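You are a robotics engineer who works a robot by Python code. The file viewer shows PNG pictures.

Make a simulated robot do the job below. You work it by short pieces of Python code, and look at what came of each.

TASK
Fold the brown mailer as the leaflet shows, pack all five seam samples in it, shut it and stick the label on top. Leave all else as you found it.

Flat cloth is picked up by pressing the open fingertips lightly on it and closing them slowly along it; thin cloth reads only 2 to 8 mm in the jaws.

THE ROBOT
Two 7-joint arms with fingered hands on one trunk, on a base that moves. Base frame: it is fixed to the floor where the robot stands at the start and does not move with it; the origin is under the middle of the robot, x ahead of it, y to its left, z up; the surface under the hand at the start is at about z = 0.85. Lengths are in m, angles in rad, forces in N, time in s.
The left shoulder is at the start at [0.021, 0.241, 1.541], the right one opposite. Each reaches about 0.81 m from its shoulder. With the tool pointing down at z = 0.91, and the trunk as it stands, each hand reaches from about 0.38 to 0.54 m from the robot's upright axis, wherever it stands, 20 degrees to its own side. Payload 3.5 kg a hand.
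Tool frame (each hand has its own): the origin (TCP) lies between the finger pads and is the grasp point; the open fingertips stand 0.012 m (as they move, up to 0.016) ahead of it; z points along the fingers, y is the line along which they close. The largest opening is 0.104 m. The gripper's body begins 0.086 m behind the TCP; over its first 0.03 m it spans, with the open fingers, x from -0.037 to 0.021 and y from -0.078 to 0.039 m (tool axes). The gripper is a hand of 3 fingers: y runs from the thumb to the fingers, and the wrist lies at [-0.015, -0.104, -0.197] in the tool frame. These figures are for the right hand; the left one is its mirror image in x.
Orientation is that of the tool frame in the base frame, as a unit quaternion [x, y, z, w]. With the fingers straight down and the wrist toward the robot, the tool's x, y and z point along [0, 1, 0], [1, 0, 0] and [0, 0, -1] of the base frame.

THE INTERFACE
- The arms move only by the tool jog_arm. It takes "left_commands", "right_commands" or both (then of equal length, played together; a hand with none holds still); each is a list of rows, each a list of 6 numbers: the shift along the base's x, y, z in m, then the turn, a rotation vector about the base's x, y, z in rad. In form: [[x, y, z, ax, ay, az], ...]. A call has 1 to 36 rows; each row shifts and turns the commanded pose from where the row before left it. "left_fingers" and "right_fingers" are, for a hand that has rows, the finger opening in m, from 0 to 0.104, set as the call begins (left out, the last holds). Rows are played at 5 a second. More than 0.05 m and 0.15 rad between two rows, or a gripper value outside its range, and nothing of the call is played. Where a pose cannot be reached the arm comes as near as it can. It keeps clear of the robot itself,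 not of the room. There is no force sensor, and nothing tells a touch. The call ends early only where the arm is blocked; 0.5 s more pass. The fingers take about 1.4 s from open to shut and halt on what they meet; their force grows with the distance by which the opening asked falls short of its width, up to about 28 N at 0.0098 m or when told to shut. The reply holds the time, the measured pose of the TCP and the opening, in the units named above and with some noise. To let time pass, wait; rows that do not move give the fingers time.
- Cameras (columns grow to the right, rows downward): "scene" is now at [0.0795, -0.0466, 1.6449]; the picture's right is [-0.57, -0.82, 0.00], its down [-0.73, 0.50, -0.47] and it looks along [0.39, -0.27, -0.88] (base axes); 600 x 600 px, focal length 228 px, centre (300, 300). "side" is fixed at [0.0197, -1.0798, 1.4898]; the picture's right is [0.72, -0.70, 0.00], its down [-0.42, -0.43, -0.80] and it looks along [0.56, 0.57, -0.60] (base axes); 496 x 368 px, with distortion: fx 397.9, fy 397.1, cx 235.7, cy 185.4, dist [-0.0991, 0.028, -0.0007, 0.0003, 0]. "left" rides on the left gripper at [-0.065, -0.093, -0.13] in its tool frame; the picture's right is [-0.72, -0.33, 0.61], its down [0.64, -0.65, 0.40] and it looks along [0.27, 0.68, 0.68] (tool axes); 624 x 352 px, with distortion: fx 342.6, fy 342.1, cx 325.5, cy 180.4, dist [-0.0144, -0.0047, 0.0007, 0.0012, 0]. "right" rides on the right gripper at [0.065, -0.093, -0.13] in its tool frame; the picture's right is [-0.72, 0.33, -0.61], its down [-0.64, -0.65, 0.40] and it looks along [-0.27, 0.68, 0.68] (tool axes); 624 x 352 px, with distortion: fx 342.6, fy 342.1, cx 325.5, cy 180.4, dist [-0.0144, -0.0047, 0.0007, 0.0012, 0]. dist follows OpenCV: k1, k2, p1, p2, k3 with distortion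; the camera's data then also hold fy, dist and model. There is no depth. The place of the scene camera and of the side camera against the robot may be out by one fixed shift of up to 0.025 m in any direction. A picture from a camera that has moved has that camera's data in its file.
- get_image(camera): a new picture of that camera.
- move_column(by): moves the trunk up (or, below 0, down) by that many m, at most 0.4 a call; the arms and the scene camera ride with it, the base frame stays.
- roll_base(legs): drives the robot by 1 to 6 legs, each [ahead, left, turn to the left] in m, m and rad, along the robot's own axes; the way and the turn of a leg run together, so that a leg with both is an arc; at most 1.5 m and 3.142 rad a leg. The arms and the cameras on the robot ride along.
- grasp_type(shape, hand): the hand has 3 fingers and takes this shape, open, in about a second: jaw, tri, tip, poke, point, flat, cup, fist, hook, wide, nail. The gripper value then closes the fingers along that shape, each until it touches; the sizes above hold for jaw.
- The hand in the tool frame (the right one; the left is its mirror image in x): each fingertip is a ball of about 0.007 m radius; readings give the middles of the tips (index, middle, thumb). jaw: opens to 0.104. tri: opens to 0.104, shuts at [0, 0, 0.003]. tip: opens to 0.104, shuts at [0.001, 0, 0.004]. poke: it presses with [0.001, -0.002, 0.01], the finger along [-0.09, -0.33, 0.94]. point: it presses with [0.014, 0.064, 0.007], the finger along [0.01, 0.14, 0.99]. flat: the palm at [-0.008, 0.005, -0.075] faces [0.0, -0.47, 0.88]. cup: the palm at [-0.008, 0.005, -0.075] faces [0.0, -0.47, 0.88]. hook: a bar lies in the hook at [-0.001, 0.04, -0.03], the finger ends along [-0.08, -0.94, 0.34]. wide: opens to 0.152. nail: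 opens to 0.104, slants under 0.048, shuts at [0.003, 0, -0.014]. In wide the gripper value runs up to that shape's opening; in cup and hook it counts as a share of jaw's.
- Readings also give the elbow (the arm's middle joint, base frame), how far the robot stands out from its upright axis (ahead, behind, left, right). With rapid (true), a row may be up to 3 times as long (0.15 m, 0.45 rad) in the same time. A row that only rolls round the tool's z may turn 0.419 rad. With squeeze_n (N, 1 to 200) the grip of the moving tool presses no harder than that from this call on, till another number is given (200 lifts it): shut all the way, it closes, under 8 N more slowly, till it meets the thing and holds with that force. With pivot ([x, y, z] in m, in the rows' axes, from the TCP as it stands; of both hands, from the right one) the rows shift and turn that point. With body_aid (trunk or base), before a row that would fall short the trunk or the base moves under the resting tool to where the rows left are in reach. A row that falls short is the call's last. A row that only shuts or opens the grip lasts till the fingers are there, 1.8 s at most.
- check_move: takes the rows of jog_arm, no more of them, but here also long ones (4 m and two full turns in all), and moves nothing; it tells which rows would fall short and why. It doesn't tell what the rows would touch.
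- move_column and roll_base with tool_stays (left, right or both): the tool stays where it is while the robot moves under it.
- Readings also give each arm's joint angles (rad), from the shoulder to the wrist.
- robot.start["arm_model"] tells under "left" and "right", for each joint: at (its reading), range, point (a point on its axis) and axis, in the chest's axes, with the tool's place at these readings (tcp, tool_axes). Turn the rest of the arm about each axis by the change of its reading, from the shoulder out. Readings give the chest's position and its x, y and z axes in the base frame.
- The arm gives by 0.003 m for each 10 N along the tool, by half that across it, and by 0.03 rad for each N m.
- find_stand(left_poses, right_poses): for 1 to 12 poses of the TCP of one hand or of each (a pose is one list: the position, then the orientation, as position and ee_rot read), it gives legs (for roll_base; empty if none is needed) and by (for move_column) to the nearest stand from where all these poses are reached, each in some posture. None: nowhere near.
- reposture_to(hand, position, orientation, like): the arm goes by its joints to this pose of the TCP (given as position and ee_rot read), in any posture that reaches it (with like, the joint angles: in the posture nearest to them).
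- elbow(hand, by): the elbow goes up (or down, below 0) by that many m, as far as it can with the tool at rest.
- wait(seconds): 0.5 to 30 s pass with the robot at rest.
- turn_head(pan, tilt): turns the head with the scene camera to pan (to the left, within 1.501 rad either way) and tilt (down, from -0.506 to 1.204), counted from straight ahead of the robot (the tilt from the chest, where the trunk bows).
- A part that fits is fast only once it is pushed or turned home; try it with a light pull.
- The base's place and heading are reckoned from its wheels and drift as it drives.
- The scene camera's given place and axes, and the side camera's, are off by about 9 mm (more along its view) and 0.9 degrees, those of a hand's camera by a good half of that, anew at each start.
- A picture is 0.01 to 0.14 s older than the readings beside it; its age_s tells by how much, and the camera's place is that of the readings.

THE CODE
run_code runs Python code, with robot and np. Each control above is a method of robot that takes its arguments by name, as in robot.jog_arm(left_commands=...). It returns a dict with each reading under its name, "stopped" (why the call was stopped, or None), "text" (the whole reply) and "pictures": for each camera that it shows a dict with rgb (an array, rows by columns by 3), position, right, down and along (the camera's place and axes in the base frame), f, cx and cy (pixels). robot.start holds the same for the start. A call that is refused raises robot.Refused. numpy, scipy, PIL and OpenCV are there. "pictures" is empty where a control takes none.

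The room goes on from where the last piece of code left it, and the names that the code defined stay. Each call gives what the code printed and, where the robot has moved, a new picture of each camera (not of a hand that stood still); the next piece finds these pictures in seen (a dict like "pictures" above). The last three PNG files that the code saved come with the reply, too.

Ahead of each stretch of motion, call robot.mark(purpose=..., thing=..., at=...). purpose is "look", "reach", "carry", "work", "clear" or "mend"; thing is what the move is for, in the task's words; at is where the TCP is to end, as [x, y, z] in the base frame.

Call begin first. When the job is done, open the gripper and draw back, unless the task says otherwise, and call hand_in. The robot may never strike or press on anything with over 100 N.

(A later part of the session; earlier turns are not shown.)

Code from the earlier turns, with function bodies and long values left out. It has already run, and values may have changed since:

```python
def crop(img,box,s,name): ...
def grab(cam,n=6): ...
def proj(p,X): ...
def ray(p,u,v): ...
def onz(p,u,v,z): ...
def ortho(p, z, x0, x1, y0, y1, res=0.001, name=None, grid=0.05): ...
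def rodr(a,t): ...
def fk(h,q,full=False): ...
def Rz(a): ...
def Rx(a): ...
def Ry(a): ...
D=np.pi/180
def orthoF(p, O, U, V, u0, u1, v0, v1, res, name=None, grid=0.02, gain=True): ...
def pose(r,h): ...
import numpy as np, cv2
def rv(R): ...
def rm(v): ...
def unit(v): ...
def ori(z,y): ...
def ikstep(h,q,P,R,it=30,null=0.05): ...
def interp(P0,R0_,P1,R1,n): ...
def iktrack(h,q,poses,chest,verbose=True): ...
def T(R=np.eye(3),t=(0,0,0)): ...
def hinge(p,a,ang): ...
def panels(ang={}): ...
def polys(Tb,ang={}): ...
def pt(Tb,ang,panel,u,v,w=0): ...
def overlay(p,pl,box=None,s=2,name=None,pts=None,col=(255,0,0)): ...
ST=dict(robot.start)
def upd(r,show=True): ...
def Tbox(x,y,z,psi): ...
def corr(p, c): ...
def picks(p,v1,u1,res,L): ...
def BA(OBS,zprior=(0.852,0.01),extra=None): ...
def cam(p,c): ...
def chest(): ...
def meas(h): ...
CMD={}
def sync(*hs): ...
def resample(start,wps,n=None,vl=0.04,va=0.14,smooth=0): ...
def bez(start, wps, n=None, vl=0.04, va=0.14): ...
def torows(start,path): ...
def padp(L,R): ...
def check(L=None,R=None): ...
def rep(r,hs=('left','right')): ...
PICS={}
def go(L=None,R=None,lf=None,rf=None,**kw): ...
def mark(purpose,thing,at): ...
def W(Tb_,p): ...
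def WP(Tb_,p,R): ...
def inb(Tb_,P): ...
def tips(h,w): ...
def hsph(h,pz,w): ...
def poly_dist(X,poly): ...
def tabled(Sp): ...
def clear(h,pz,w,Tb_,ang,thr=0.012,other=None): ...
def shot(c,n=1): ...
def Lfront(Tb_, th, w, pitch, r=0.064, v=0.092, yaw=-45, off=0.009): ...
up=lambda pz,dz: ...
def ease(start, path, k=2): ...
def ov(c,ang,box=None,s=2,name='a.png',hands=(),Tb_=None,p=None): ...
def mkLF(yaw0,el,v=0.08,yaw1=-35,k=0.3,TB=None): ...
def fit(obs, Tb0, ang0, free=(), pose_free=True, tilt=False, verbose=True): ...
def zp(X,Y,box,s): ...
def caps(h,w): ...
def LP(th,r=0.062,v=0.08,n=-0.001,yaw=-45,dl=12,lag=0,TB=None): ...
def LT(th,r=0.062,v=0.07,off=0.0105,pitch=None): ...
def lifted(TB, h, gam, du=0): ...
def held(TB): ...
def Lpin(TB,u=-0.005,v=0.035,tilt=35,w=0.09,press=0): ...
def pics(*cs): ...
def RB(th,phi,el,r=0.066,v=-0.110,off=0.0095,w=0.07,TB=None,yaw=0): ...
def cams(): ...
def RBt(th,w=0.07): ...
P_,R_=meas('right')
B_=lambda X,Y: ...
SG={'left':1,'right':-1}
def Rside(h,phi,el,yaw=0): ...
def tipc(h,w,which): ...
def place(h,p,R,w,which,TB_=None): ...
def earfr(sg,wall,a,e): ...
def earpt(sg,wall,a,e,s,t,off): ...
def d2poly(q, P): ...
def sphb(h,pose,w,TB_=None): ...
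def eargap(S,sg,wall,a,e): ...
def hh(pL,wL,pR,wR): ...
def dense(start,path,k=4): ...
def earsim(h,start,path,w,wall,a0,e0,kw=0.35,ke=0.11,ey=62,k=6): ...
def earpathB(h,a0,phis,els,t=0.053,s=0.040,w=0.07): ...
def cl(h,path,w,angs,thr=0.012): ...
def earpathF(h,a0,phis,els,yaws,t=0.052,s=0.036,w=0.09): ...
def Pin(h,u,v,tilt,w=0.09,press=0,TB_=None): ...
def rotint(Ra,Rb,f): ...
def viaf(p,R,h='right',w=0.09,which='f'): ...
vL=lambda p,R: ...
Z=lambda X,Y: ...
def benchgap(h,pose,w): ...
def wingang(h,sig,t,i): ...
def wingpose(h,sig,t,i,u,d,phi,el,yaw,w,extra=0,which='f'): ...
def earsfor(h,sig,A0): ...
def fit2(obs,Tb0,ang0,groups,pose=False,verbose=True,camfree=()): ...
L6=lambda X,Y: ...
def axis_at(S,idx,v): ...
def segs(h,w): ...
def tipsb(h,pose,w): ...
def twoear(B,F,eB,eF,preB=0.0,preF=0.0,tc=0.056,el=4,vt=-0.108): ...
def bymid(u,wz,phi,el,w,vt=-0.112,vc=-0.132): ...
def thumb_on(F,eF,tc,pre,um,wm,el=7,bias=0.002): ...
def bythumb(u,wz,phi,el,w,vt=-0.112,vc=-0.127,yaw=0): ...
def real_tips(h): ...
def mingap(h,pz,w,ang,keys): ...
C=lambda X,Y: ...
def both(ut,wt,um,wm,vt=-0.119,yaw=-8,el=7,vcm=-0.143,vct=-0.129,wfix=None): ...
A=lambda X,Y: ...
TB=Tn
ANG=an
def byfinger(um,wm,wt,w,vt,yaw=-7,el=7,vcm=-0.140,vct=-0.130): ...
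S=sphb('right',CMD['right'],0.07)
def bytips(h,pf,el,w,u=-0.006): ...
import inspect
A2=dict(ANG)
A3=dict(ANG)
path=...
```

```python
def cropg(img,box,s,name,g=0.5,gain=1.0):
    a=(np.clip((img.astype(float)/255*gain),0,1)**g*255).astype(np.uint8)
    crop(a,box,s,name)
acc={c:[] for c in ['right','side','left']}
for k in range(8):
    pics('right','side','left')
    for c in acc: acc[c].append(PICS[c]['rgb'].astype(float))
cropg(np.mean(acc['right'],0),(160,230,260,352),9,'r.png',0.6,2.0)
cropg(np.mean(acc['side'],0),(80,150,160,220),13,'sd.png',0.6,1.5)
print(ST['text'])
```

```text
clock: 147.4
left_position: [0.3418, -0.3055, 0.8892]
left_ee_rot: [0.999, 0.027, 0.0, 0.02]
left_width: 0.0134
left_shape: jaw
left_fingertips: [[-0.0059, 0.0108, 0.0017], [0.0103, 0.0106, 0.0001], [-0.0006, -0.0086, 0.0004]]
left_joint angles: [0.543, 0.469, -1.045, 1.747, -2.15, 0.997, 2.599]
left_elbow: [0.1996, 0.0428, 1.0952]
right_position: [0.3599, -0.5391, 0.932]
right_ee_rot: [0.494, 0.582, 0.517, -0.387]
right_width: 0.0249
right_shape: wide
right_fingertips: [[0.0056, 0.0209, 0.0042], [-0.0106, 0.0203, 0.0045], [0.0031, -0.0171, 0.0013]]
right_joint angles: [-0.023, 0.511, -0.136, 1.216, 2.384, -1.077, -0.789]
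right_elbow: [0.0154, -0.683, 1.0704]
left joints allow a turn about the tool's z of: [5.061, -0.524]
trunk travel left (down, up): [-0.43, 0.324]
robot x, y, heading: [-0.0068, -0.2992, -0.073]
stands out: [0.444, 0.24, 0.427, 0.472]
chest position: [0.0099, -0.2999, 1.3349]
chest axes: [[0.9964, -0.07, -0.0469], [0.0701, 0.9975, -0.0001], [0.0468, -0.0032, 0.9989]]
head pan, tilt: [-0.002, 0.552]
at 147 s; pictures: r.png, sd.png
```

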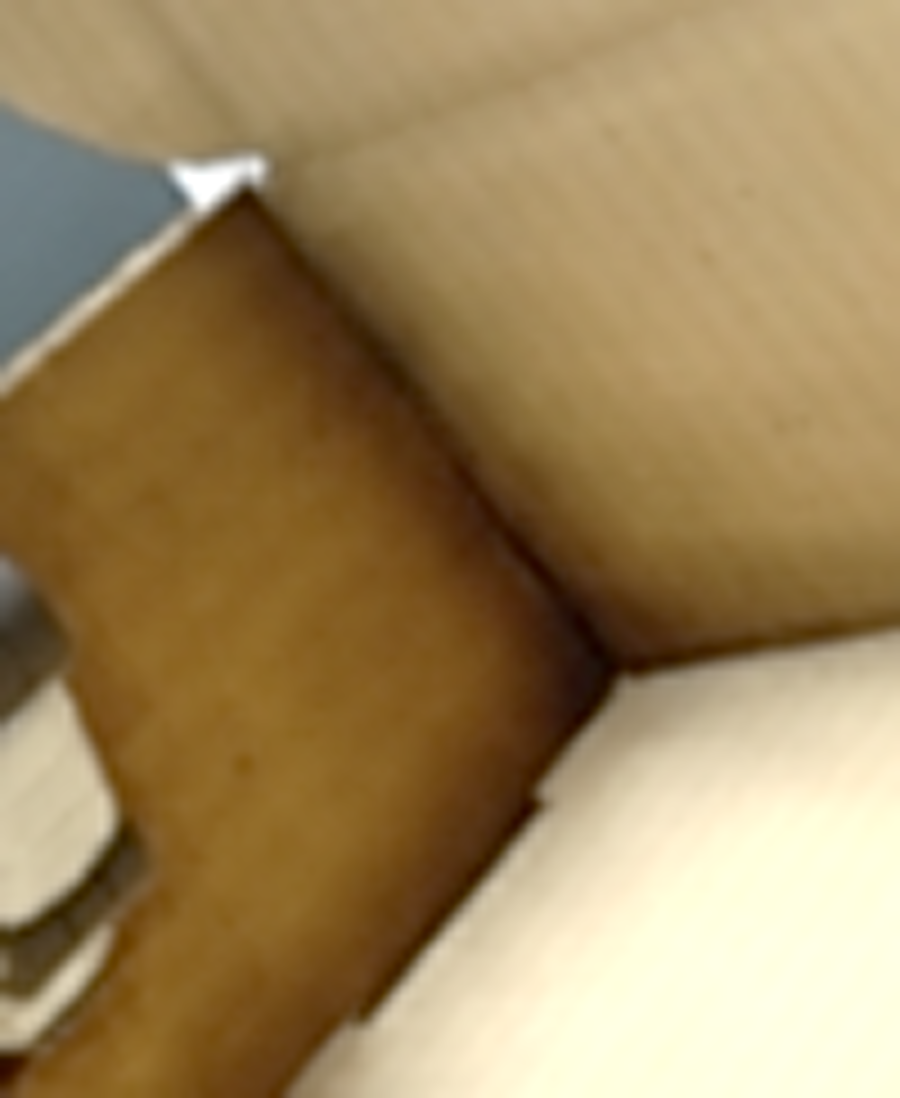

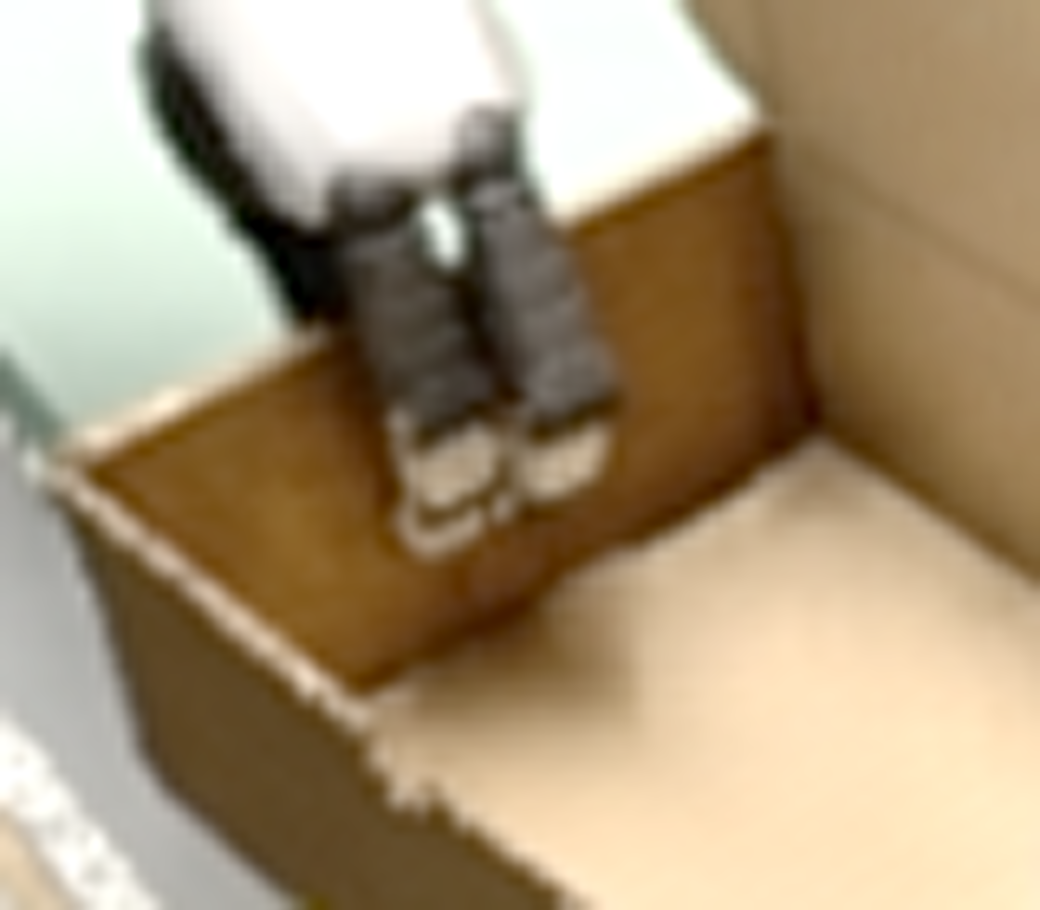

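```python
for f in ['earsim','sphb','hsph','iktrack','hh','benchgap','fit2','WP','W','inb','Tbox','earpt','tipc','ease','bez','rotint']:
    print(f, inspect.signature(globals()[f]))
S=hsph('right',0.07); print(type(S), np.shape(S) if not isinstance(S,(list,tuple)) else len(S)); print(S if not isinstance(S,np.ndarray) else np.round(S,4))
P_=panels({})
for k in ['eFR','eBR','iR','sR','dR','tuck','lid','F']: print(k, np.round(P_[k][1],4).tolist())
print(TB)
```

```text
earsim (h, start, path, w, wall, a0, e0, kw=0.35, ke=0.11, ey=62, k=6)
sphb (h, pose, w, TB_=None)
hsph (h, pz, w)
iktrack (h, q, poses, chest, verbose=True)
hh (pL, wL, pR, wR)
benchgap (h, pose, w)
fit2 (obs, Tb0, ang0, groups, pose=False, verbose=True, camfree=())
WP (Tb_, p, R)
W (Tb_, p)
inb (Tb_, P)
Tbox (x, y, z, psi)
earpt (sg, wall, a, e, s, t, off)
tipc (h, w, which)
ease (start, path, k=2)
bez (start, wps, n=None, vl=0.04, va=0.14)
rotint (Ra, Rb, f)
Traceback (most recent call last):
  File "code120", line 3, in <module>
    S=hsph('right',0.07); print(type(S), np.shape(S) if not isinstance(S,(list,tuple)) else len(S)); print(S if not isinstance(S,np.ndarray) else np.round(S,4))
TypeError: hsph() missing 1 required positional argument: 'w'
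at 147 s; pictures: none, as the robot has not moved
```

```python
S=hsph('right',(np.zeros(3),np.eye(3)),0.07); print(type(S), len(S))
np.set_printoptions(suppress=True,linewidth=160)
if isinstance(S,tuple):
    for a in S: print(np.shape(a))
    print(np.round(np.c_[S[0],S[1]],4))
else: print(np.round(np.array(S),4) if isinstance(S,np.ndarray) else S)
P_=panels({})
for k in ['eFR','eBR','iR','sR','dR','tuck','lid','F']: print(k, np.round(P_[k][1],4).tolist())
print(TB)
```

```text
<class 'numpy.ndarray'> 95
[[ 0.014   0.028  -0.079   0.0105]
 [ 0.0136  0.0306 -0.0737  0.0103]
 [ 0.0132  0.0333 -0.0683  0.0101]
 [ 0.0128  0.0359 -0.063   0.0099]
 [ 0.0124  0.0385 -0.0576  0.0098]
 [ 0.012   0.0412 -0.0523  0.0096]
 [ 0.0116  0.0438 -0.047   0.0094]
 [ 0.0112  0.0465 -0.0416  0.0092]
 [ 0.0108  0.0491 -0.0363  0.009 ]
 [ 0.0108  0.0491 -0.0363  0.009 ]
 [ 0.0098  0.0487 -0.0311  0.0088]
 [ 0.0089  0.0483 -0.0259  0.0086]
 [ 0.0079  0.0479 -0.0208  0.0084]
 [ 0.007   0.0476 -0.0156  0.0082]
 [ 0.006   0.0472 -0.0104  0.008 ]
 [ 0.006   0.0472 -0.0104  0.008 ]
 [ 0.006   0.0454 -0.0055  0.0077]
 [ 0.006   0.0437 -0.0007  0.0073]
 [ 0.006   0.042   0.0042  0.007 ]
 [-0.011   0.0315 -0.079   0.0105]
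 [-0.011   0.0342 -0.0743  0.0103]
 [-0.011   0.037  -0.0695  0.0102]
 [-0.011   0.0397 -0.0648  0.01  ]
 [-0.011   0.0424 -0.06    0.0098]
 [-0.011   0.0452 -0.0553  0.0097]
 [-0.011   0.0479 -0.0505  0.0095]
 [-0.011   0.0506 -0.0458  0.0093]
 [-0.011   0.0534 -0.041   0.0092]
 [-0.011   0.0561 -0.0363  0.009 ]
 [-0.011   0.0561 -0.0363  0.009 ]
 [-0.011   0.0551 -0.0311  0.0088]
 [-0.011   0.0541 -0.0259  0.0086]
 [-0.011   0.0531 -0.0208  0.0084]
 [-0.011   0.0521 -0.0156  0.0082]
 [-0.011   0.0511 -0.0104  0.008 ]
 [-0.011   0.0511 -0.0104  0.008 ]
 [-0.011   0.0488 -0.0068  0.0078]
 [-0.011   0.0465 -0.0031  0.0075]
 [-0.011   0.0443  0.0005  0.0072]
 [-0.011   0.042   0.0042  0.007 ]
 [ 0.004  -0.036  -0.09    0.014 ]
 [ 0.004  -0.0367 -0.0805  0.0155]
 [ 0.004  -0.0373 -0.0709  0.017 ]
 [ 0.004  -0.0373 -0.0709  0.017 ]
 [ 0.0033 -0.0393 -0.0639  0.0153]
 [ 0.0027 -0.0413 -0.0569  0.0137]
 [ 0.002  -0.0433 -0.0499  0.012 ]
 [ 0.002  -0.0433 -0.0499  0.011 ]
 [ 0.0017 -0.0438 -0.0441  0.0107]
 [ 0.0013 -0.0443 -0.0384  0.0105]
 [ 0.001  -0.0448 -0.0326  0.0102]
 [ 0.0007 -0.0453 -0.0269  0.01  ]
 [ 0.0003 -0.0459 -0.0211  0.0098]
 [ 0.     -0.0464 -0.0153  0.0095]
 [ 0.     -0.0464 -0.0153  0.009 ]
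 [ 0.     -0.0452 -0.0094  0.0087]
 [ 0.     -0.0441 -0.0034  0.0083]
 [ 0.     -0.043   0.0025  0.008 ]
 [ 0.009  -0.045  -0.118   0.02  ]
 [ 0.009  -0.0366 -0.1139  0.0194]
 [ 0.009  -0.0282 -0.1098  0.0188]
 [ 0.009  -0.0199 -0.1056  0.0181]
 [ 0.009  -0.0115 -0.1015  0.0175]
 [ 0.009  -0.0031 -0.0974  0.0169]
 [ 0.009   0.0053 -0.0932  0.0162]
 [ 0.009   0.0136 -0.0891  0.0156]
 [ 0.009   0.022  -0.085   0.015 ]
 [-0.013  -0.045  -0.118   0.02  ]
 [-0.013  -0.0366 -0.1139  0.0194]
 [-0.013  -0.0282 -0.1098  0.0188]
 [-0.013  -0.0199 -0.1056  0.0181]
 [-0.013  -0.0115 -0.1015  0.0175]
 [-0.013  -0.0031 -0.0974  0.0169]
 [-0.013   0.0053 -0.0932  0.0162]
 [-0.013   0.0136 -0.0891  0.0156]
 [-0.013   0.022  -0.085   0.015 ]
 [-0.015  -0.0619 -0.1411  0.036 ]
 [-0.015  -0.057  -0.1347  0.036 ]
 [-0.015  -0.104  -0.197   0.055 ]
 [-0.015  -0.09   -0.1784  0.0487]
 [-0.015  -0.0759 -0.1597  0.0423]
 [-0.015  -0.0619 -0.1411  0.036 ]
 [ 0.07   -0.099  -0.137   0.022 ]
 [ 0.0629 -0.0959 -0.1373  0.0212]
 [ 0.0558 -0.0928 -0.1377  0.0203]
 [ 0.0488 -0.0897 -0.138   0.0195]
 [ 0.0417 -0.0866 -0.1384  0.0187]
 [ 0.0346 -0.0835 -0.1387  0.0178]
 [ 0.0275 -0.0804 -0.139   0.017 ]
 [ 0.0204 -0.0773 -0.1394  0.0162]
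 [ 0.0133 -0.0742 -0.1397  0.0153]
 [ 0.0063 -0.0711 -0.1401  0.0145]
 [-0.0008 -0.068  -0.1404  0.0137]
 [-0.0079 -0.065  -0.1407  0.0128]
 [-0.015  -0.0619 -0.1411  0.012 ]]
eFR [[-0.08, -0.1165], [-0.08, -0.1885], [-0.1375, -0.1885], [-0.1505, -0.1645], [-0.154, -0.1165]]
eBR [[0.08, -0.1165], [0.08, -0.1885], [0.1375, -0.1885], [0.1505, -0.1645], [0.154, -0.1165]]
iR [[-0.0735, -0.206], [-0.071, -0.282], [-0.054, -0.282], [-0.053, -0.285], [-0.028, -0.285], [-0.027, -0.282], [0.027, -0.282], [0.028, -0.285], [0.053, -0.285], [0.054, -0.282], [0.071, -0.282], [0.0735, -0.206]]
sR [[-0.0775, -0.1195], [-0.0775, -0.199], [0.0775, -0.199], [0.0775, -0.1195]]
dR [[0.158, -0.1085], [0.161, -0.1225], [0.17, -0.1375], [0.185, -0.1525], [0.204, -0.1665], [0.225, -0.1775], [0.279, -0.1775], [0.301, -0.1085]]
tuck [[0.3075, 0.103], [0.3605, 0.103], [0.3745, 0.097], [0.3805, 0.083], [0.3805, -0.083], [0.3745, -0.097], [0.3605, -0.103], [0.3075, -0.103]]
lid [[0.156, 0.1085], [0.3015, 0.1085], [0.3075, 0.103], [0.3075, -0.103], [0.3015, -0.1085], [0.156, -0.1085]]
F [[-0.0775, 0.1165], [-0.156, 0.1165], [-0.156, 0.011], [-0.148, 0.007], [-0.145, 0.0], [-0.148, -0.007], [-0.156, -0.011], [-0.156, -0.1165], [-0.0775, -0.1165]]
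[[ 0.99826752 -0.05883844  0.          0.35776121]
 [ 0.05883844  0.99826752  0.         -0.42156485]
 [ 0.          0.          1.          0.8525    ]
 [ 0.          0.          0.          1.        ]]
at 147 s; pictures: none, as the robot has not moved
```

```python
def earpen(S,sg,wall,e):
    # S spheres in box frame; wall=+1 back,-1 front ; returns min gap to the ear plate
    h=np.array([wall*0.0762,sg*0.1165]); d=np.array([-wall*np.sin(e*D),sg*np.cos(e*D)]); n=np.array([d[1],-d[0]])
    q=S[:,:2]-h; s=q@d; t=q@n
    top=np.interp(s,[0,0.048,0.072],[0.0765,0.073,0.060])
    ds=np.maximum(0,np.maximum(-s,s-0.072)); dz=np.maximum(0,S[:,2]-top)
    g=np.sqrt(ds**2+dz**2+t**2)-S[:,3]-0.00125
    i=g.argmin(); return g[i],s[i],S[i,2]
def bsph(h,pose,w,Tb_):
    S=hsph(h,pose,w).copy(); S[:,:3]=(S[:,:3]-Tb_[:3,3])@Tb_[:3,:3]; return S
def sweep(h,path,ws,Tb_,e0=(70,73)):
    e=list(e0); out=[]
    for p,w in zip(path,ws):
        S=bsph(h,p,w,Tb_); c=[None,None]
        for k,wall in enumerate([1,-1]):
            while e[k]<179 and earpen(S,SG[h],wall,e[k])[0]<0: e[k]+=0.5
            c[k]=earpen(S,SG[h],wall,e[k])
        out.append((e[0],e[1],c))
    return out
print(SG)
TBn=Tbox(0.370,-0.31,0.8525,-7*D)
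print(TBn)
for el in [45,60]:
  for w in [0.06,0.075]:
    vs=np.arange(-0.17,-0.0499,0.004)
    path=[WP(TBn,np.array([-0.003,v,0.05]),Rside('right',90,el)) for v in vs]
    o=sweep('right',path,[w]*len(path),TBn)
    print(el,w)
    for v,x,p in list(zip(vs,o,path))[10::3]:
        print('  v %.3f eB %.0f eF %.0f'%(v,x[0],x[1]),[np.round(c,3).tolist() for c in x[2]], {k:vv for k,vv in clear('right',p,w,TBn,dict(B=88,F=88,eBR=x[0],eFR=x[1]),0.012).items() if k[0]!='e'})
```

```text
{'left': 1, 'right': -1}
[[ 0.99254615  0.12186934  0.          0.37      ]
 [-0.12186934  0.99254615  0.         -0.31      ]
 [ 0.          0.          1.          0.8525    ]
 [ 0.          0.          0.          1.        ]]
45 0.06
  v -0.130 eB 93 eF 86 [[0.0, 0.042, 0.051], [0.0, 0.036, 0.048]] {}
  v -0.118 eB 110 eF 106 [[0.0, 0.042, 0.051], [0.0, 0.034, 0.048]] {}
  v -0.106 eB 124 eF 124 [[0.0, 0.045, 0.051], [0.0, 0.036, 0.048]] {}
  v -0.094 eB 134 eF 138 [[0.0, 0.051, 0.051], [0.0, 0.042, 0.048]] {}
  v -0.082 eB 143 eF 146 [[0.0, 0.059, 0.051], [0.0, 0.05, 0.048]] {}
  v -0.070 eB 150 eF 154 [[0.0, 0.056, 0.061], [0.0, 0.046, 0.06]] {}
  v -0.058 eB 156 eF 160 [[0.0, 0.066, 0.061], [0.0, 0.056, 0.06]] {}
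45 0.075
  v -0.130 eB 94 eF 85 [[0.0, 0.034, 0.051], [0.0, 0.029, 0.048]] {}
  v -0.118 eB 113 eF 110 [[0.0, 0.034, 0.051], [0.0, 0.026, 0.048]] {}
  v -0.106 eB 130 eF 132 [[0.0, 0.038, 0.051], [0.0, 0.029, 0.048]] {}
  v -0.094 eB 141 eF 146 [[0.0, 0.045, 0.051], [0.0, 0.036, 0.048]] {}
  v -0.082 eB 149 eF 154 [[0.0, 0.054, 0.051], [0.0, 0.045, 0.048]] {}
  v -0.070 eB 156 eF 160 [[0.0, 0.052, 0.062], [0.0, 0.055, 0.048]] {}
  v -0.058 eB 160 eF 164 [[0.0, 0.062, 0.062], [0.0, 0.053, 0.061]] {}
60 0.06
  v -0.130 eB 93 eF 86 [[0.0, 0.042, 0.049], [0.0, 0.036, 0.048]] {}
  v -0.118 eB 110 eF 105 [[0.0, 0.042, 0.049], [0.0, 0.034, 0.048]] {}
  v -0.106 eB 124 eF 124 [[0.0, 0.045, 0.049], [0.0, 0.036, 0.048]] {}
  v -0.094 eB 135 eF 137 [[0.0, 0.042, 0.062], [0.0, 0.041, 0.048]] {}
  v -0.082 eB 145 eF 148 [[0.0, 0.049, 0.062], [0.0, 0.039, 0.063]] {}
  v -0.070 eB 152 eF 156 [[0.0, 0.056, 0.066], [0.0, 0.048, 0.063]] {}
  v -0.058 eB 156 eF 160 [[0.0, 0.039, 0.075], [0.0, 0.058, 0.063]] {}
60 0.075
  v -0.130 eB 94 eF 84 [[0.0, 0.034, 0.049], [0.0, 0.029, 0.048]] {}
  v -0.118 eB 113 eF 109 [[0.0, 0.034, 0.049], [0.0, 0.026, 0.048]] {}
  v -0.106 eB 130 eF 131 [[0.0, 0.038, 0.049], [0.0, 0.029, 0.048]] {}
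  v -0.094 eB 142 eF 146 [[0.0, 0.036, 0.062], [0.0, 0.035, 0.048]] {}
  v -0.082 eB 151 eF 154 [[0.0, 0.045, 0.062], [0.0, 0.044, 0.048]] {}
  v -0.070 eB 157 eF 160 [[0.0, 0.054, 0.062], [0.0, 0.045, 0.064]] {}
  v -0.058 eB 161 eF 164 [[0.0, 0.065, 0.062], [0.0, 0.056, 0.064]] {}
at 147 s; pictures: none, as the robot has not moved
```

```python
TB_old=TB.copy()
def rightrecipe(h='right'):
    w=0.07
    P=[wingpose(h,0,0,0,-0.0655,0.040,85,3,-40,w,extra=0.004,which='i')]
    for a in [(6,1,1,-.063,.04,87,4,-39),(14,3,3,-.0605,.041,93,8,-35),(23,6,6,-.052,.043,101,12,-29),(32,9,9,-.04,.045,110,16,-23),(42,13,12,-.028,.047,120,20,-17),(52,17,15,-.019,.048,130,24,-12),(62,20,18,-.013,.048,140,28,-8),(72,22,20,-.01,.048,150,32,-5),(82,23,21,-.008,.048,159,36,-3),(89,26,24,-.007,.048,167,40,-1)]:
        P.append(wingpose(h,*a,w))
    for a in [(90,34,33,-.006,.041,180,49,0),(90,42,41,-.006,.041,180,52,0),(90,50,49,-.006,.041,180,55,0)]:
        P.append(wingpose(h,*a,0.06))
    for v,ww,el in [(.1065,.0485,77),(.1145,.038,88),(.115,.041,66)]:
        P.append(WP(TB,np.array([-0.0085,SG[h]*v,ww]),Rside(h,180,el)))
    return P
def qnow(h):
    import re
    m=re.search(h+r'_joint angles: \[(.*?)\]',ST['text']); return np.array([float(x) for x in m.group(1).split(',')])
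for yc in [-0.31]:
    TB=Tbox(0.370,yc,0.8525,-7*D)
    P=rightrecipe()
    print(np.round(tipsb('right',P[0],0.07),4), benchgap('right',P[0],0.07))
    sw=[WP(TB,np.array([-0.003,v,ww]),Rside('right',90,45)) for v,ww in [(-0.19,0.11),(-0.16,0.06),(-0.085,0.05),(-0.17,0.06)]]
    r=iktrack('right',qnow('right'),sw+P,chest())
    pin=Pin('left',0.003,0.035,14,0.09,0.006,TB)
    print(np.round(tipsb('left',pin,0.09),4))
    AL=dict(B=88,F=88,sL=90,tL=90,iL=90,eBL=90,eFL=90,eBR=80,eFR=80)
    print(clear('left',pin,0.09,TB,AL,0.02))
    r=iktrack('left',qnow('left'),[WP(TB,np.array([-0.0085,0.116,0.036]),Rside('left',180,88)),WP(TB,np.array([-0.0085,0.116,0.1]),Rside('left',180,88)),pin],chest())
TB=TB_old
```

```text
[[-0.0655 -0.246  -0.0135]
 [-0.0672 -0.2457 -0.0304]
 [-0.1314 -0.1919 -0.012 ]] (np.float64(0.006086692881270442), np.int64(18))
r [-0.23  0.77 -0.23  2.12  0.87 -0.63  0.73] err 0.000 0.00 elb [-0.   -0.44 -0.22] wr [ 0.25 -0.32 -0.23]
r [-0.19  0.62 -0.33  1.98  0.8  -0.57  0.64] err 0.000 0.00 elb [-0.   -0.41 -0.25] wr [ 0.25 -0.29 -0.28]
r [-0.15  0.37 -0.4   1.94  0.54 -0.67  0.68] err 0.000 0.00 elb [ 0.   -0.34 -0.29] wr [ 0.25 -0.21 -0.29]
r [-0.2   0.65 -0.32  1.97  0.84 -0.56  0.61] err 0.000 0.00 elb [-0.   -0.41 -0.25] wr [ 0.25 -0.3  -0.28]
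r [-0.44  0.46 -0.58  1.32  0.72  0.89  1.25] err 0.000 0.00 elb [-0.08 -0.36 -0.26] wr [ 0.06 -0.27 -0.49]
r [-0.49  0.47 -0.51  1.42  0.67  0.82  1.23] err 0.000 0.00 elb [-0.09 -0.37 -0.25] wr [ 0.06 -0.28 -0.47]
r [-0.54  0.53 -0.45  1.52  0.59  0.75  1.17] err 0.000 0.00 elb [-0.09 -0.38 -0.24] wr [ 0.07 -0.3  -0.45]
r [-0.55  0.61 -0.41  1.6   0.46  0.7   1.17] err 0.000 0.00 elb [-0.09 -0.4  -0.23] wr [ 0.09 -0.33 -0.43]
r [-0.51  0.7  -0.4   1.65  0.33  0.68  1.18] err 0.000 0.00 elb [-0.07 -0.43 -0.22] wr [ 0.12 -0.35 -0.41]
r [-0.43  0.79 -0.43  1.69  0.2   0.68  1.19] err 0.000 0.00 elb [-0.05 -0.45 -0.21] wr [ 0.15 -0.36 -0.39]
r [-0.3   0.85 -0.49  1.7   0.05  0.68  1.21] err 0.000 0.00 elb [-0.02 -0.46 -0.21] wr [ 0.19 -0.36 -0.37]
r [-0.15  0.87 -0.58  1.68 -0.1   0.7   1.23] err 0.000 0.00 elb [ 0.01 -0.46 -0.21] wr [ 0.23 -0.36 -0.36]
r [ 0.01  0.86 -0.68  1.65 -0.25  0.74  1.24] err 0.000 0.00 elb [ 0.04 -0.46 -0.21] wr [ 0.26 -0.35 -0.35]
r [ 0.16  0.83 -0.77  1.61 -0.39  0.77  1.25] err 0.000 0.00 elb [ 0.07 -0.45 -0.21] wr [ 0.3  -0.33 -0.33]
r [ 0.29  0.8  -0.85  1.56 -0.52  0.81  1.27] err 0.000 0.00 elb [ 0.1  -0.44 -0.21] wr [ 0.33 -0.32 -0.32]
r [ 0.46  0.79 -0.96  1.53 -0.73  0.87  1.31] err 0.000 0.00 elb [ 0.14 -0.44 -0.2 ] wr [ 0.36 -0.31 -0.3 ]
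r [ 0.49  0.78 -1.    1.54 -0.79  0.83  1.36] err 0.000 0.00 elb [ 0.14 -0.43 -0.2 ] wr [ 0.36 -0.3  -0.29]
r [ 0.51  0.77 -1.03  1.54 -0.85  0.79  1.41] err 0.000 0.00 elb [ 0.15 -0.43 -0.2 ] wr [ 0.36 -0.29 -0.29]
r [ 0.79  0.79 -1.35  1.7  -1.43  0.64  2.08] err 0.000 0.00 elb [ 0.19 -0.44 -0.16] wr [ 0.37 -0.24 -0.25]
r [ 0.84  0.75 -1.38  1.74 -1.74  0.76  2.4 ] err 0.000 0.00 elb [ 0.2  -0.42 -0.16] wr [ 0.37 -0.21 -0.23]
r [ 0.55  0.77 -1.09  1.57 -1.13  0.74  1.65] err 0.000 0.00 elb [ 0.15 -0.43 -0.19] wr [ 0.37 -0.28 -0.29]
[[ 0.0002 -0.0175  0.001 ]
 [ 0.0167 -0.0175  0.0051]
 [ 0.0058  0.0875  0.002 ]]
{'base': '-5(y51,z3)', 'iL': '15(y-52,z-16)', 'table': '-3(y51,z3)'}
l [ 0.57  0.68 -0.93  1.64 -1.74  1.09  2.08] err 0.000 0.00 elb [ 0.17  0.41 -0.2 ] wr [ 0.39  0.24 -0.23]
l [ 0.64  0.74 -0.9   1.81 -1.71  1.18  2.23] err 0.000 0.00 elb [ 0.18  0.43 -0.18] wr [ 0.39  0.24 -0.17]
l [ 0.46  0.48 -0.95  1.66 -2.17  0.92  2.18] err 0.000 0.00 elb [ 0.16  0.36 -0.24] wr [ 0.35  0.16 -0.27]
at 147 s; pictures: none, as the robot has not moved
```

```python
TBn=Tbox(0.370,-0.335,0.8525,-7*D)
pl=np.array([-0.0085,0.116,0.0365]); Rl=Rside('left',180,88)
c0=TB[:3,3]; psi0=np.arctan2(TB[1,0],TB[0,0])
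fs=[0,0,0.08,0.24,0.45,0.66,0.84,0.96,1.0]
Lp=[]
for f in fs:
    Tt=Tbox(*(c0+(TBn[:3,3]-c0)*f),psi0+(-7*D-psi0)*f); Lp.append(WP(Tt,pl,Rl))
P0,R0_=CMD['right']
hov=WP(TBn,np.array([-0.012,-0.185,0.115]),Rside('right',90,42))
Rp=[(P0+np.array([0,0,0.012]),R0_),(P0+np.array([0,-0.003,0.028]),R0_)]
Rp+=resample(Rp[-1],[hov],n=7)
print(len(Lp),len(Rp))
AL=dict(B=88,F=88,sL=90,tL=90,iL=90,eBL=90,eFL=90,eBR=70,eFR=73,lid=-1)
for f,p in zip(fs,Rp):
    Tt=Tbox(*(c0+(TBn[:3,3]-c0)*f),psi0+(-7*D-psi0)*f)
    print(np.round(inb(Tt,p[0]),3),clear('right',p,0.029,Tt,AL,0.015))
print(clear('right',hov,0.104,TBn,AL,0.03))
print(check(L=Lp,R=Rp))
```

```text
9 9
[-0.005 -0.115  0.088] {'eBR': '5(y36,z-13)', 'eFR': '0(y-32,z-18)'}
[-0.005 -0.118  0.104] {'eFR': '14(y-32,z-12)'}
[-0.008 -0.121  0.105] {}
[-0.01  -0.132  0.107] {}
[-0.011 -0.148  0.109] {}
[-0.01  -0.163  0.11 ] {}
[-0.009 -0.176  0.112] {}
[-0.009 -0.184  0.113] {}
[-0.012 -0.185  0.115] {}
{}
check(9 rows/1): every row is in reach
True
at 147 s; pictures: scene, side
```

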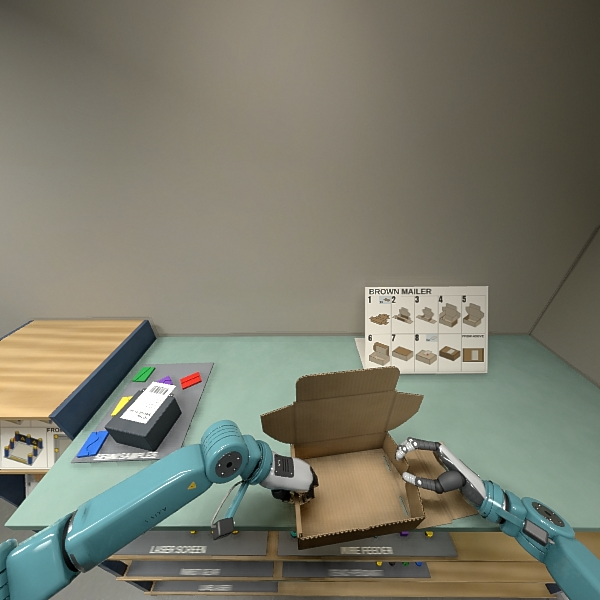

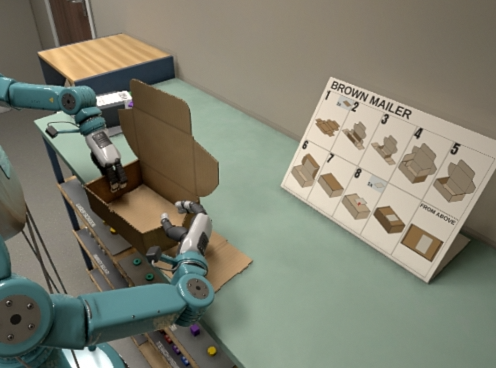

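```python
mark('carry','brown mailer',Lp[-1][0])
go(L=Lp,R=Rp)
mark('reach','right ears of the mailer',hov[0])
r=robot.grasp_type(shape='jaw',hand='right'); upd(r,True)
TB=TBn.copy()
ANG=dict(B=88,F=88,sL=90,tL=90,iL=90,eBL=90,eFL=90,eBR=70,eFR=73,lid=-1)
pics('scene','left','right','side')
ov('scene',ANG,(220,330,450,600),4.2,'s.png',(),TB)
ov('left',ANG,None,2,'l.png',(),TB)
ov('right',ANG,None,2,'r.png',(),TB)
```

```text
l P [ 0.375  -0.2196  0.8877] err mm [-0.7 -0.8 -1.3] rot [-0.001 -0.004 -0.002] w 0.0121 q [ 0.6   0.63 -0.98  1.63 -1.78  1.07  2.13] 
    tips [[-0.001, 0.0111, 0.0033], [0.0108, 0.0098, 0.0003], [-0.002, -0.0074, -0.0001]]
 r P [ 0.3376 -0.518   0.9676] err mm [ 2.1 -0.8  0.1] rot [0.001 0.002 0.002] w 0.0288 q [ 0.82  1.31 -1.65  2.1   2.46  0.24 -0.35] 
    tips [[0.0056, 0.0209, 0.0042], [-0.0112, 0.0214, 0.004], [-0.0002, -0.0235, 0.0037]]
 t 150.2 chest z 1.3352 stopped None {"left joints allow a turn about the tool's z of": [4.712, -1.047], "right joints allow a turn about the tool's z of": [0.175, 0.0]}
clock: 151.1
left_position: [0.3749, -0.2195, 0.8881]
left_ee_rot: [0.998, -0.062, 0.0, 0.019]
left_width: 0.0111
left_shape: jaw
left_fingertips: [[-0.001, 0.0111, 0.0033], [0.0106, 0.0099, 0.0015], [-0.0014, -0.0065, 0.0013]]
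left_joint angles: [0.602, 0.628, -0.979, 1.634, -1.778, 1.066, 2.135]
left_elbow: [0.2064, 0.0864, 1.1249]
right_position: [0.3373, -0.5178, 0.9676]
right_ee_rot: [0.684, 0.606, 0.303, -0.271]
right_width: 0.0967
right_shape: jaw
right_fingertips: [[0.0056, 0.0567, 0.0033], [-0.0106, 0.0538, 0.0048], [0.0005, -0.0576, 0.0015]]
right_joint angles: [0.819, 1.307, -1.648, 2.098, 2.457, 0.239, -0.353]
right_elbow: [0.0675, -0.828, 1.2536]
trunk travel left (down, up): [-0.43, 0.324]
robot x, y, heading: [-0.0068, -0.2991, -0.073]
stands out: [0.447, 0.24, 0.475, 0.59]
chest position: [0.0097, -0.3003, 1.3352]
chest axes: [[0.9964, -0.0699, -0.0471], [0.07, 0.9975, 0.0001], [0.0469, -0.0034, 0.9989]]
head pan, tilt: [-0.002, 0.552]
at 151 s; pictures: scene, right, left, side, s.png, l.png, r.png
```

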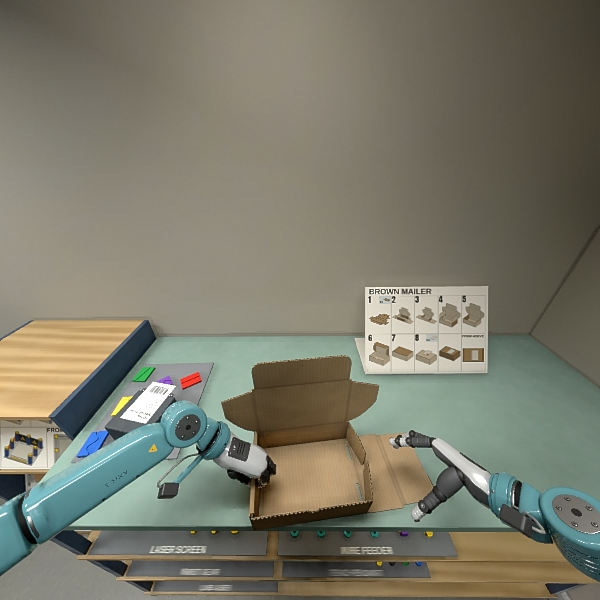

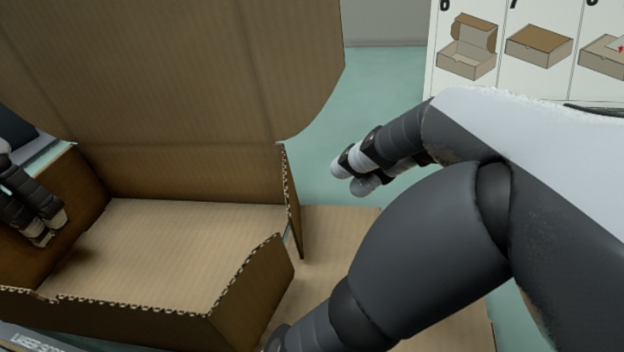

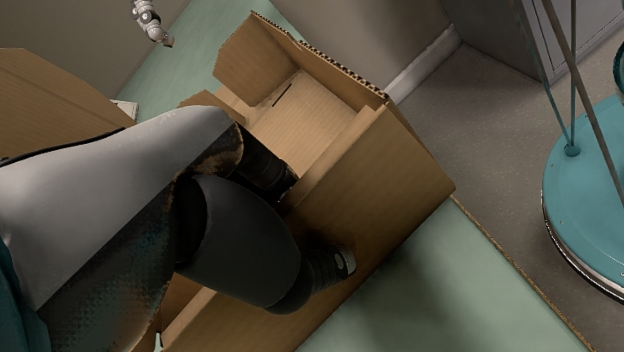

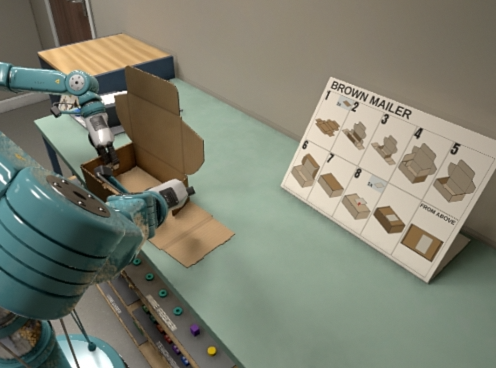

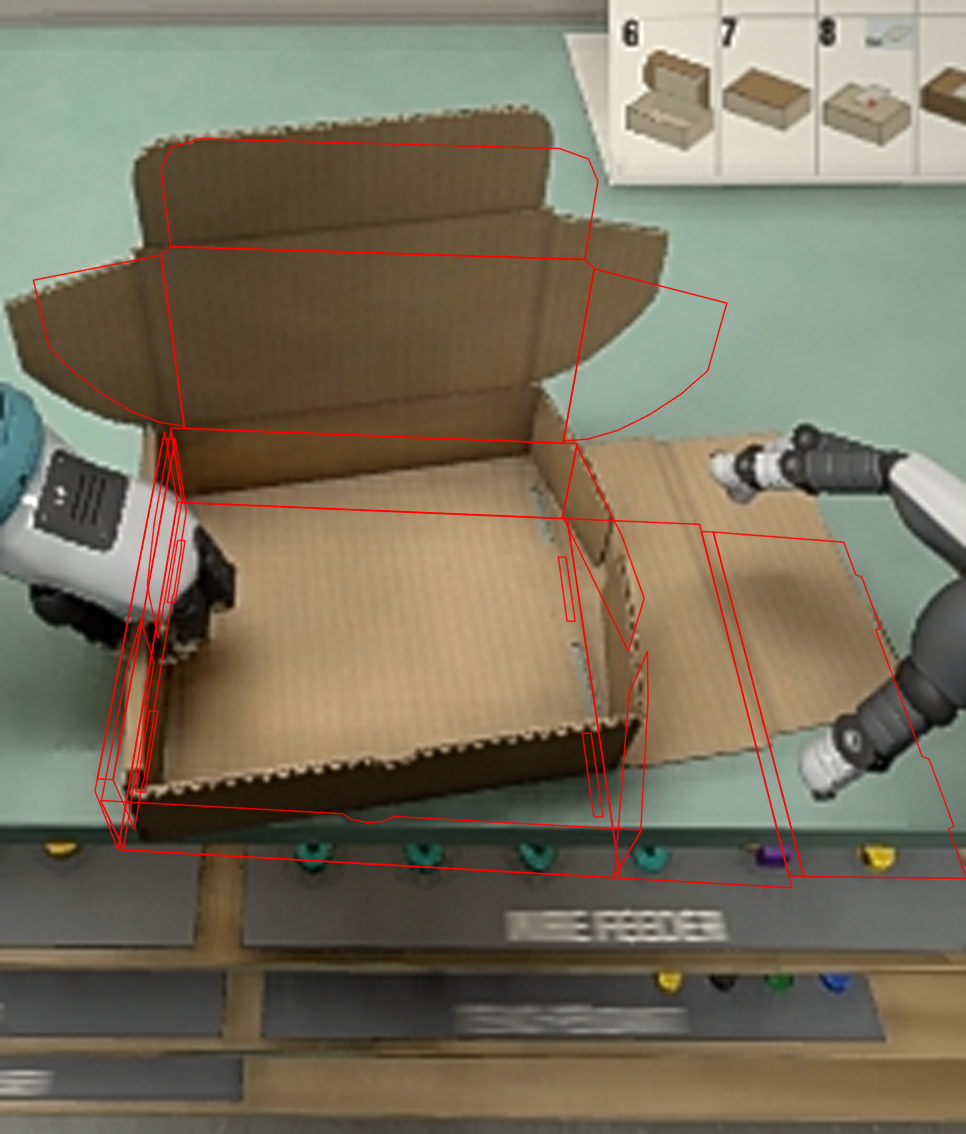

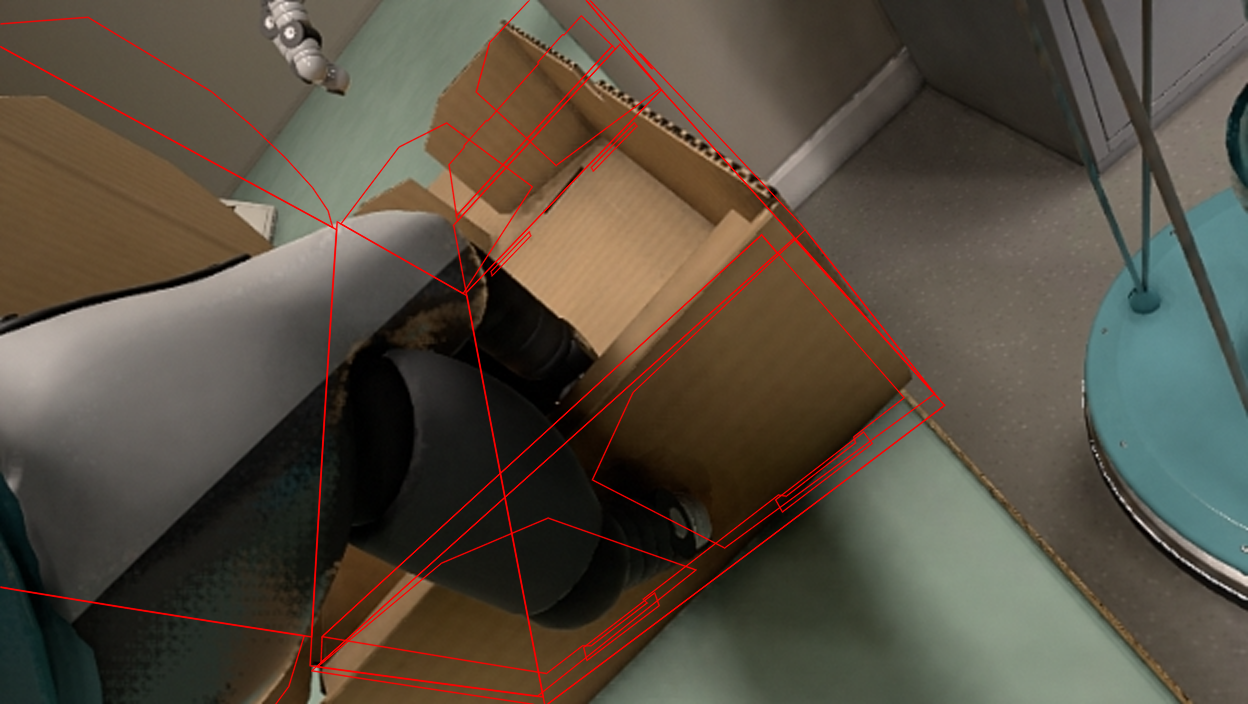

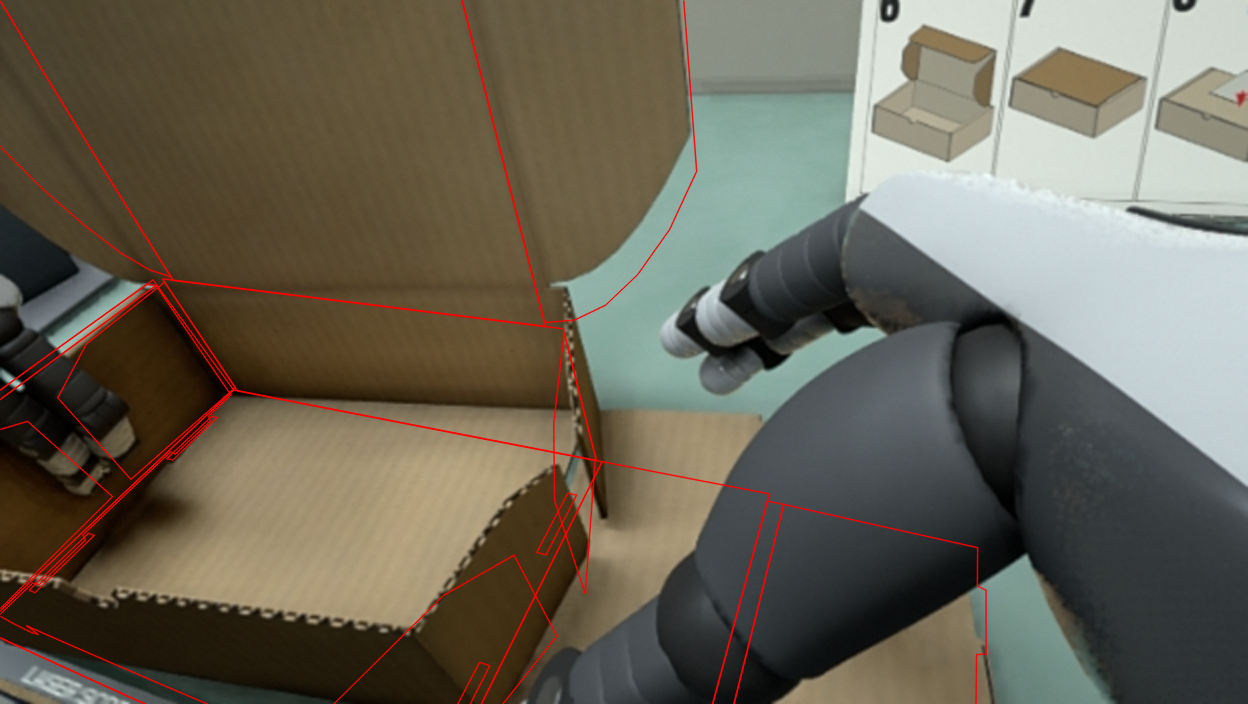

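```python
cs=cams()
sc,lc,rc,sd=cs
def sp(x,y): return zp(x,y,(220,330),4.2)
obs=[(sc,sp(532,456),'base',(0.0775,-0.1165)),(sc,sp(538,385),'B',(0.156,-0.1165)),(sc,sp(667,233),'dR',(0.279,-0.1775)),(sc,sp(7,305),'dL',(0.279,0.1775)),(sc,sp(640,718),'F',(-0.156,-0.1165)),(sc,sp(128,795),'F',(-0.156,0.1165)),
     (sc,sp(777,433),'iR',(0.071,-0.282)),(sc,sp(765,750),'sR',(-0.0775,-0.199)),
     (rc,Z(567,288),'B',(0.156,-0.1165)),(rc,Z(420,630),'F',(-0.156,-0.1165)),(rc,Z(604,517),'eBR',(0.08,-0.1885)),(rc,Z(556,466),'eFR',(-0.1375,-0.1885)),(rc,Z(585,558),'eFR',(-0.08,-0.1885)),
     (lc,Z(503,22),'F',(-0.156,-0.1165)),(lc,Z(777,198),'F',(-0.156,0.1165)),(lc,Z(427,148),'eFR',(-0.1375,-0.1885)),(lc,Z(908,377),'base',(-0.0775,0.1205))]
res=fit2(obs,Tbox(0.39,-0.335,0.8525,3*D),ANG,[['B'],['F'],['eBR'],['eFR'],['lid']],pose=True)
print(res)
print([ (j['range']) for j in robot.start['arm_model']['right']['joints']] if 'joints' in robot.start['arm_model']['right'] else robot.start['arm_model']['right'].keys())
```

```text
pos [ 0.3874 -0.3365  0.8525] yaw 1.5 {"['B']": 89.9, "['F']": 87.6, "['eBR']": 73.0, "['eFR']": 74.8, "['lid']": -3.0} cam [] res [0.8 1.9 2.  1.5 2.3 1.2 2.5 2.7 4.  9.2 0.4 2.  5.6 2.  3.9 0.3 5.1]
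(array([[ 0.99965661, -0.02620435,  0.        ,  0.38736289],
       [ 0.02620435,  0.99965661,  0.        , -0.33648406],
       [ 0.        ,  0.        ,  1.        ,  0.8525    ],
       [ 0.        ,  0.        ,  0.        ,  1.        ]]), {'B': np.float64(89.87371485305901), 'F': np.float64(87.59278599578407), 'sL': 90, 'tL': 90, 'iL': 90, 'eBL': 90, 'eFL': 90, 'eBR': np.float64(73.02213359869637), 'eFR': np.float64(74.79870921069433), 'lid': np.float64(-3.023035264628925)})
dict_keys(['at', 'range', 'point', 'axis', 'slides', 'tcp', 'tool_axes'])
at 151 s; pictures: none, as the robot has not moved
```

```python
TB,ANG=res
print(np.round(robot.start['arm_model']['right']['range'],2).tolist())
q=qnow('right')
sw=[WP(TB,np.array([-0.003,v,ww]),Rside('right',90,45)) for v,ww in [(-0.175,0.09),(-0.16,0.06),(-0.13,0.05),(-0.1,0.05),(-0.085,0.05)]]
r=iktrack('right',q,dense(CMD['right'],sw,2),chest())
print()
r=iktrack('right',np.array([-0.23,0.77,-0.23,2.12,0.87,-0.63,0.73]),[CMD['right']]+sw,chest())
```

```text
[[-1.15, 2.97], [-0.4, 2.57], [-2.57, 2.57], [0.03, 2.51], [-2.86, 2.86], [-2.01, 2.01], [-3.0, 3.0]]
r [ 0.93  1.22 -1.71  1.97  2.53  0.14 -0.42] err 0.000 0.00 elb [ 0.12 -0.51 -0.08] wr [ 0.28 -0.34 -0.24]
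r [ 1.02  1.12 -1.76  1.83  2.46  0.04 -0.34] err 0.000 0.00 elb [ 0.15 -0.5  -0.09] wr [ 0.32 -0.34 -0.25]
r [ 0.96  1.08 -1.72  1.79  2.34  0.05 -0.25] err 0.000 0.00 elb [ 0.15 -0.49 -0.1 ] wr [ 0.32 -0.34 -0.26]
r [ 0.9   1.04 -1.69  1.75  2.24  0.06 -0.17] err 0.000 0.00 elb [ 0.16 -0.49 -0.11] wr [ 0.32 -0.33 -0.28]
r [ 0.96  1.   -1.78  1.75  2.25  0.12 -0.15] err 0.000 0.00 elb [ 0.17 -0.48 -0.11] wr [ 0.31 -0.31 -0.28]
r [ 0.99  0.96 -1.84  1.75  2.3   0.17 -0.18] err 0.000 0.00 elb [ 0.18 -0.47 -0.11] wr [ 0.31 -0.3  -0.29]
r [ 1.03  0.92 -1.89  1.76  2.38  0.22 -0.23] err 0.000 0.00 elb [ 0.19 -0.46 -0.11] wr [ 0.31 -0.28 -0.29]
r [ 1.05  0.88 -1.92  1.78  2.45  0.27 -0.29] err 0.000 0.00 elb [ 0.2  -0.46 -0.11] wr [ 0.31 -0.27 -0.29]
r [ 1.04  0.87 -1.92  1.78  2.5   0.28 -0.34] err 0.000 0.00 elb [ 0.2  -0.45 -0.12] wr [ 0.31 -0.26 -0.29]
r [ 1.04  0.85 -1.92  1.78  2.54  0.3  -0.38] err 0.000 0.00 elb [ 0.2  -0.45 -0.12] wr [ 0.31 -0.25 -0.29]

r [-0.29  0.85 -0.19  2.1   1.06 -0.52  0.64] err 0.000 0.00 elb [-0.01 -0.46 -0.2 ] wr [ 0.24 -0.34 -0.24]
r [ 0.05  0.79 -0.39  1.83  1.29 -0.64  0.33] err 0.000 0.00 elb [ 0.06 -0.45 -0.22] wr [ 0.32 -0.34 -0.25]
r [ 0.05  0.7  -0.41  1.75  1.26 -0.62  0.25] err 0.000 0.00 elb [ 0.06 -0.43 -0.24] wr [ 0.32 -0.33 -0.28]
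r [ 0.05  0.62 -0.43  1.75  1.13 -0.62  0.32] err 0.000 0.00 elb [ 0.06 -0.41 -0.25] wr [ 0.31 -0.3  -0.29]
r [ 0.05  0.55 -0.45  1.78  1.   -0.64  0.41] err 0.000 0.00 elb [ 0.06 -0.39 -0.26] wr [ 0.31 -0.27 -0.29]
r [ 0.05  0.51 -0.46  1.78  0.93 -0.66  0.44] err 0.000 0.00 elb [ 0.06 -0.38 -0.27] wr [ 0.31 -0.25 -0.29]
at 151 s; pictures: none, as the robot has not moved
```

```python
piv=meas('left')[0].copy(); pb=inb(TB,piv); print(pb)
psi0=np.arctan2(TB[1,0],TB[0,0])
def Tturn(psi):
    T=Tbox(0,0,0.8525,psi); T[:2,3]=piv[:2]-(T[:3,:3]@pb)[:2]; return T
pl=[(-0.183,0.100,0,42),(-0.176,0.080,0,43),(-0.165,0.063,0,44),(-0.150,0.053,0,45),(-0.134,0.05,0,45),(-0.122,0.05,0.05,45),(-0.112,0.05,0.2,45),(-0.104,0.05,0.4,45),(-0.098,0.05,0.6,45),(-0.093,0.05,0.8,45),(-0.089,0.05,0.95,45),(-0.086,0.05,1,45),(-0.084,0.05,1,45),(-0.083,0.05,1,45)]
Rp=[];e=(73,75)
for k,(v,w,f,el) in enumerate(pl):
    T=Tturn(psi0+(-7.5*D-psi0)*f)
    u=np.interp(k,[0,3],[-0.018,-0.002])
    p=WP(T,np.array([u,v,w]),Rside('right',90,el)); Rp.append(p)
    o=sweep('right',[p],[0.065],T,e)[0]; e=o[:2]
    A_=dict(ANG); A_.update(eBR=e[0],eFR=e[1])
    print(v,e,{k:vv for k,vv in clear('right',p,0.065,T,A_,0.015).items() if k[0]!='e'})
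print(inb(TB,CMD['right'][0]), Tturn(-7.5*D)[:2,3])
print(check(R=Rp))
```

```text
[-0.00939312  0.11727047  0.0356    ]
Traceback (most recent call last):
  File "code128", line 13, in <module>
    print(v,e,{k:vv for k,vv in clear('right',p,0.065,T,A_,0.015).items() if k[0]!='e'})
                                ~~~~~^^^^^^^^^^^^^^^^^^^^^^^^^^^^
TypeError: 'numpy.ndarray' object is not callable
at 151 s; pictures: none, as the robot has not moved
```

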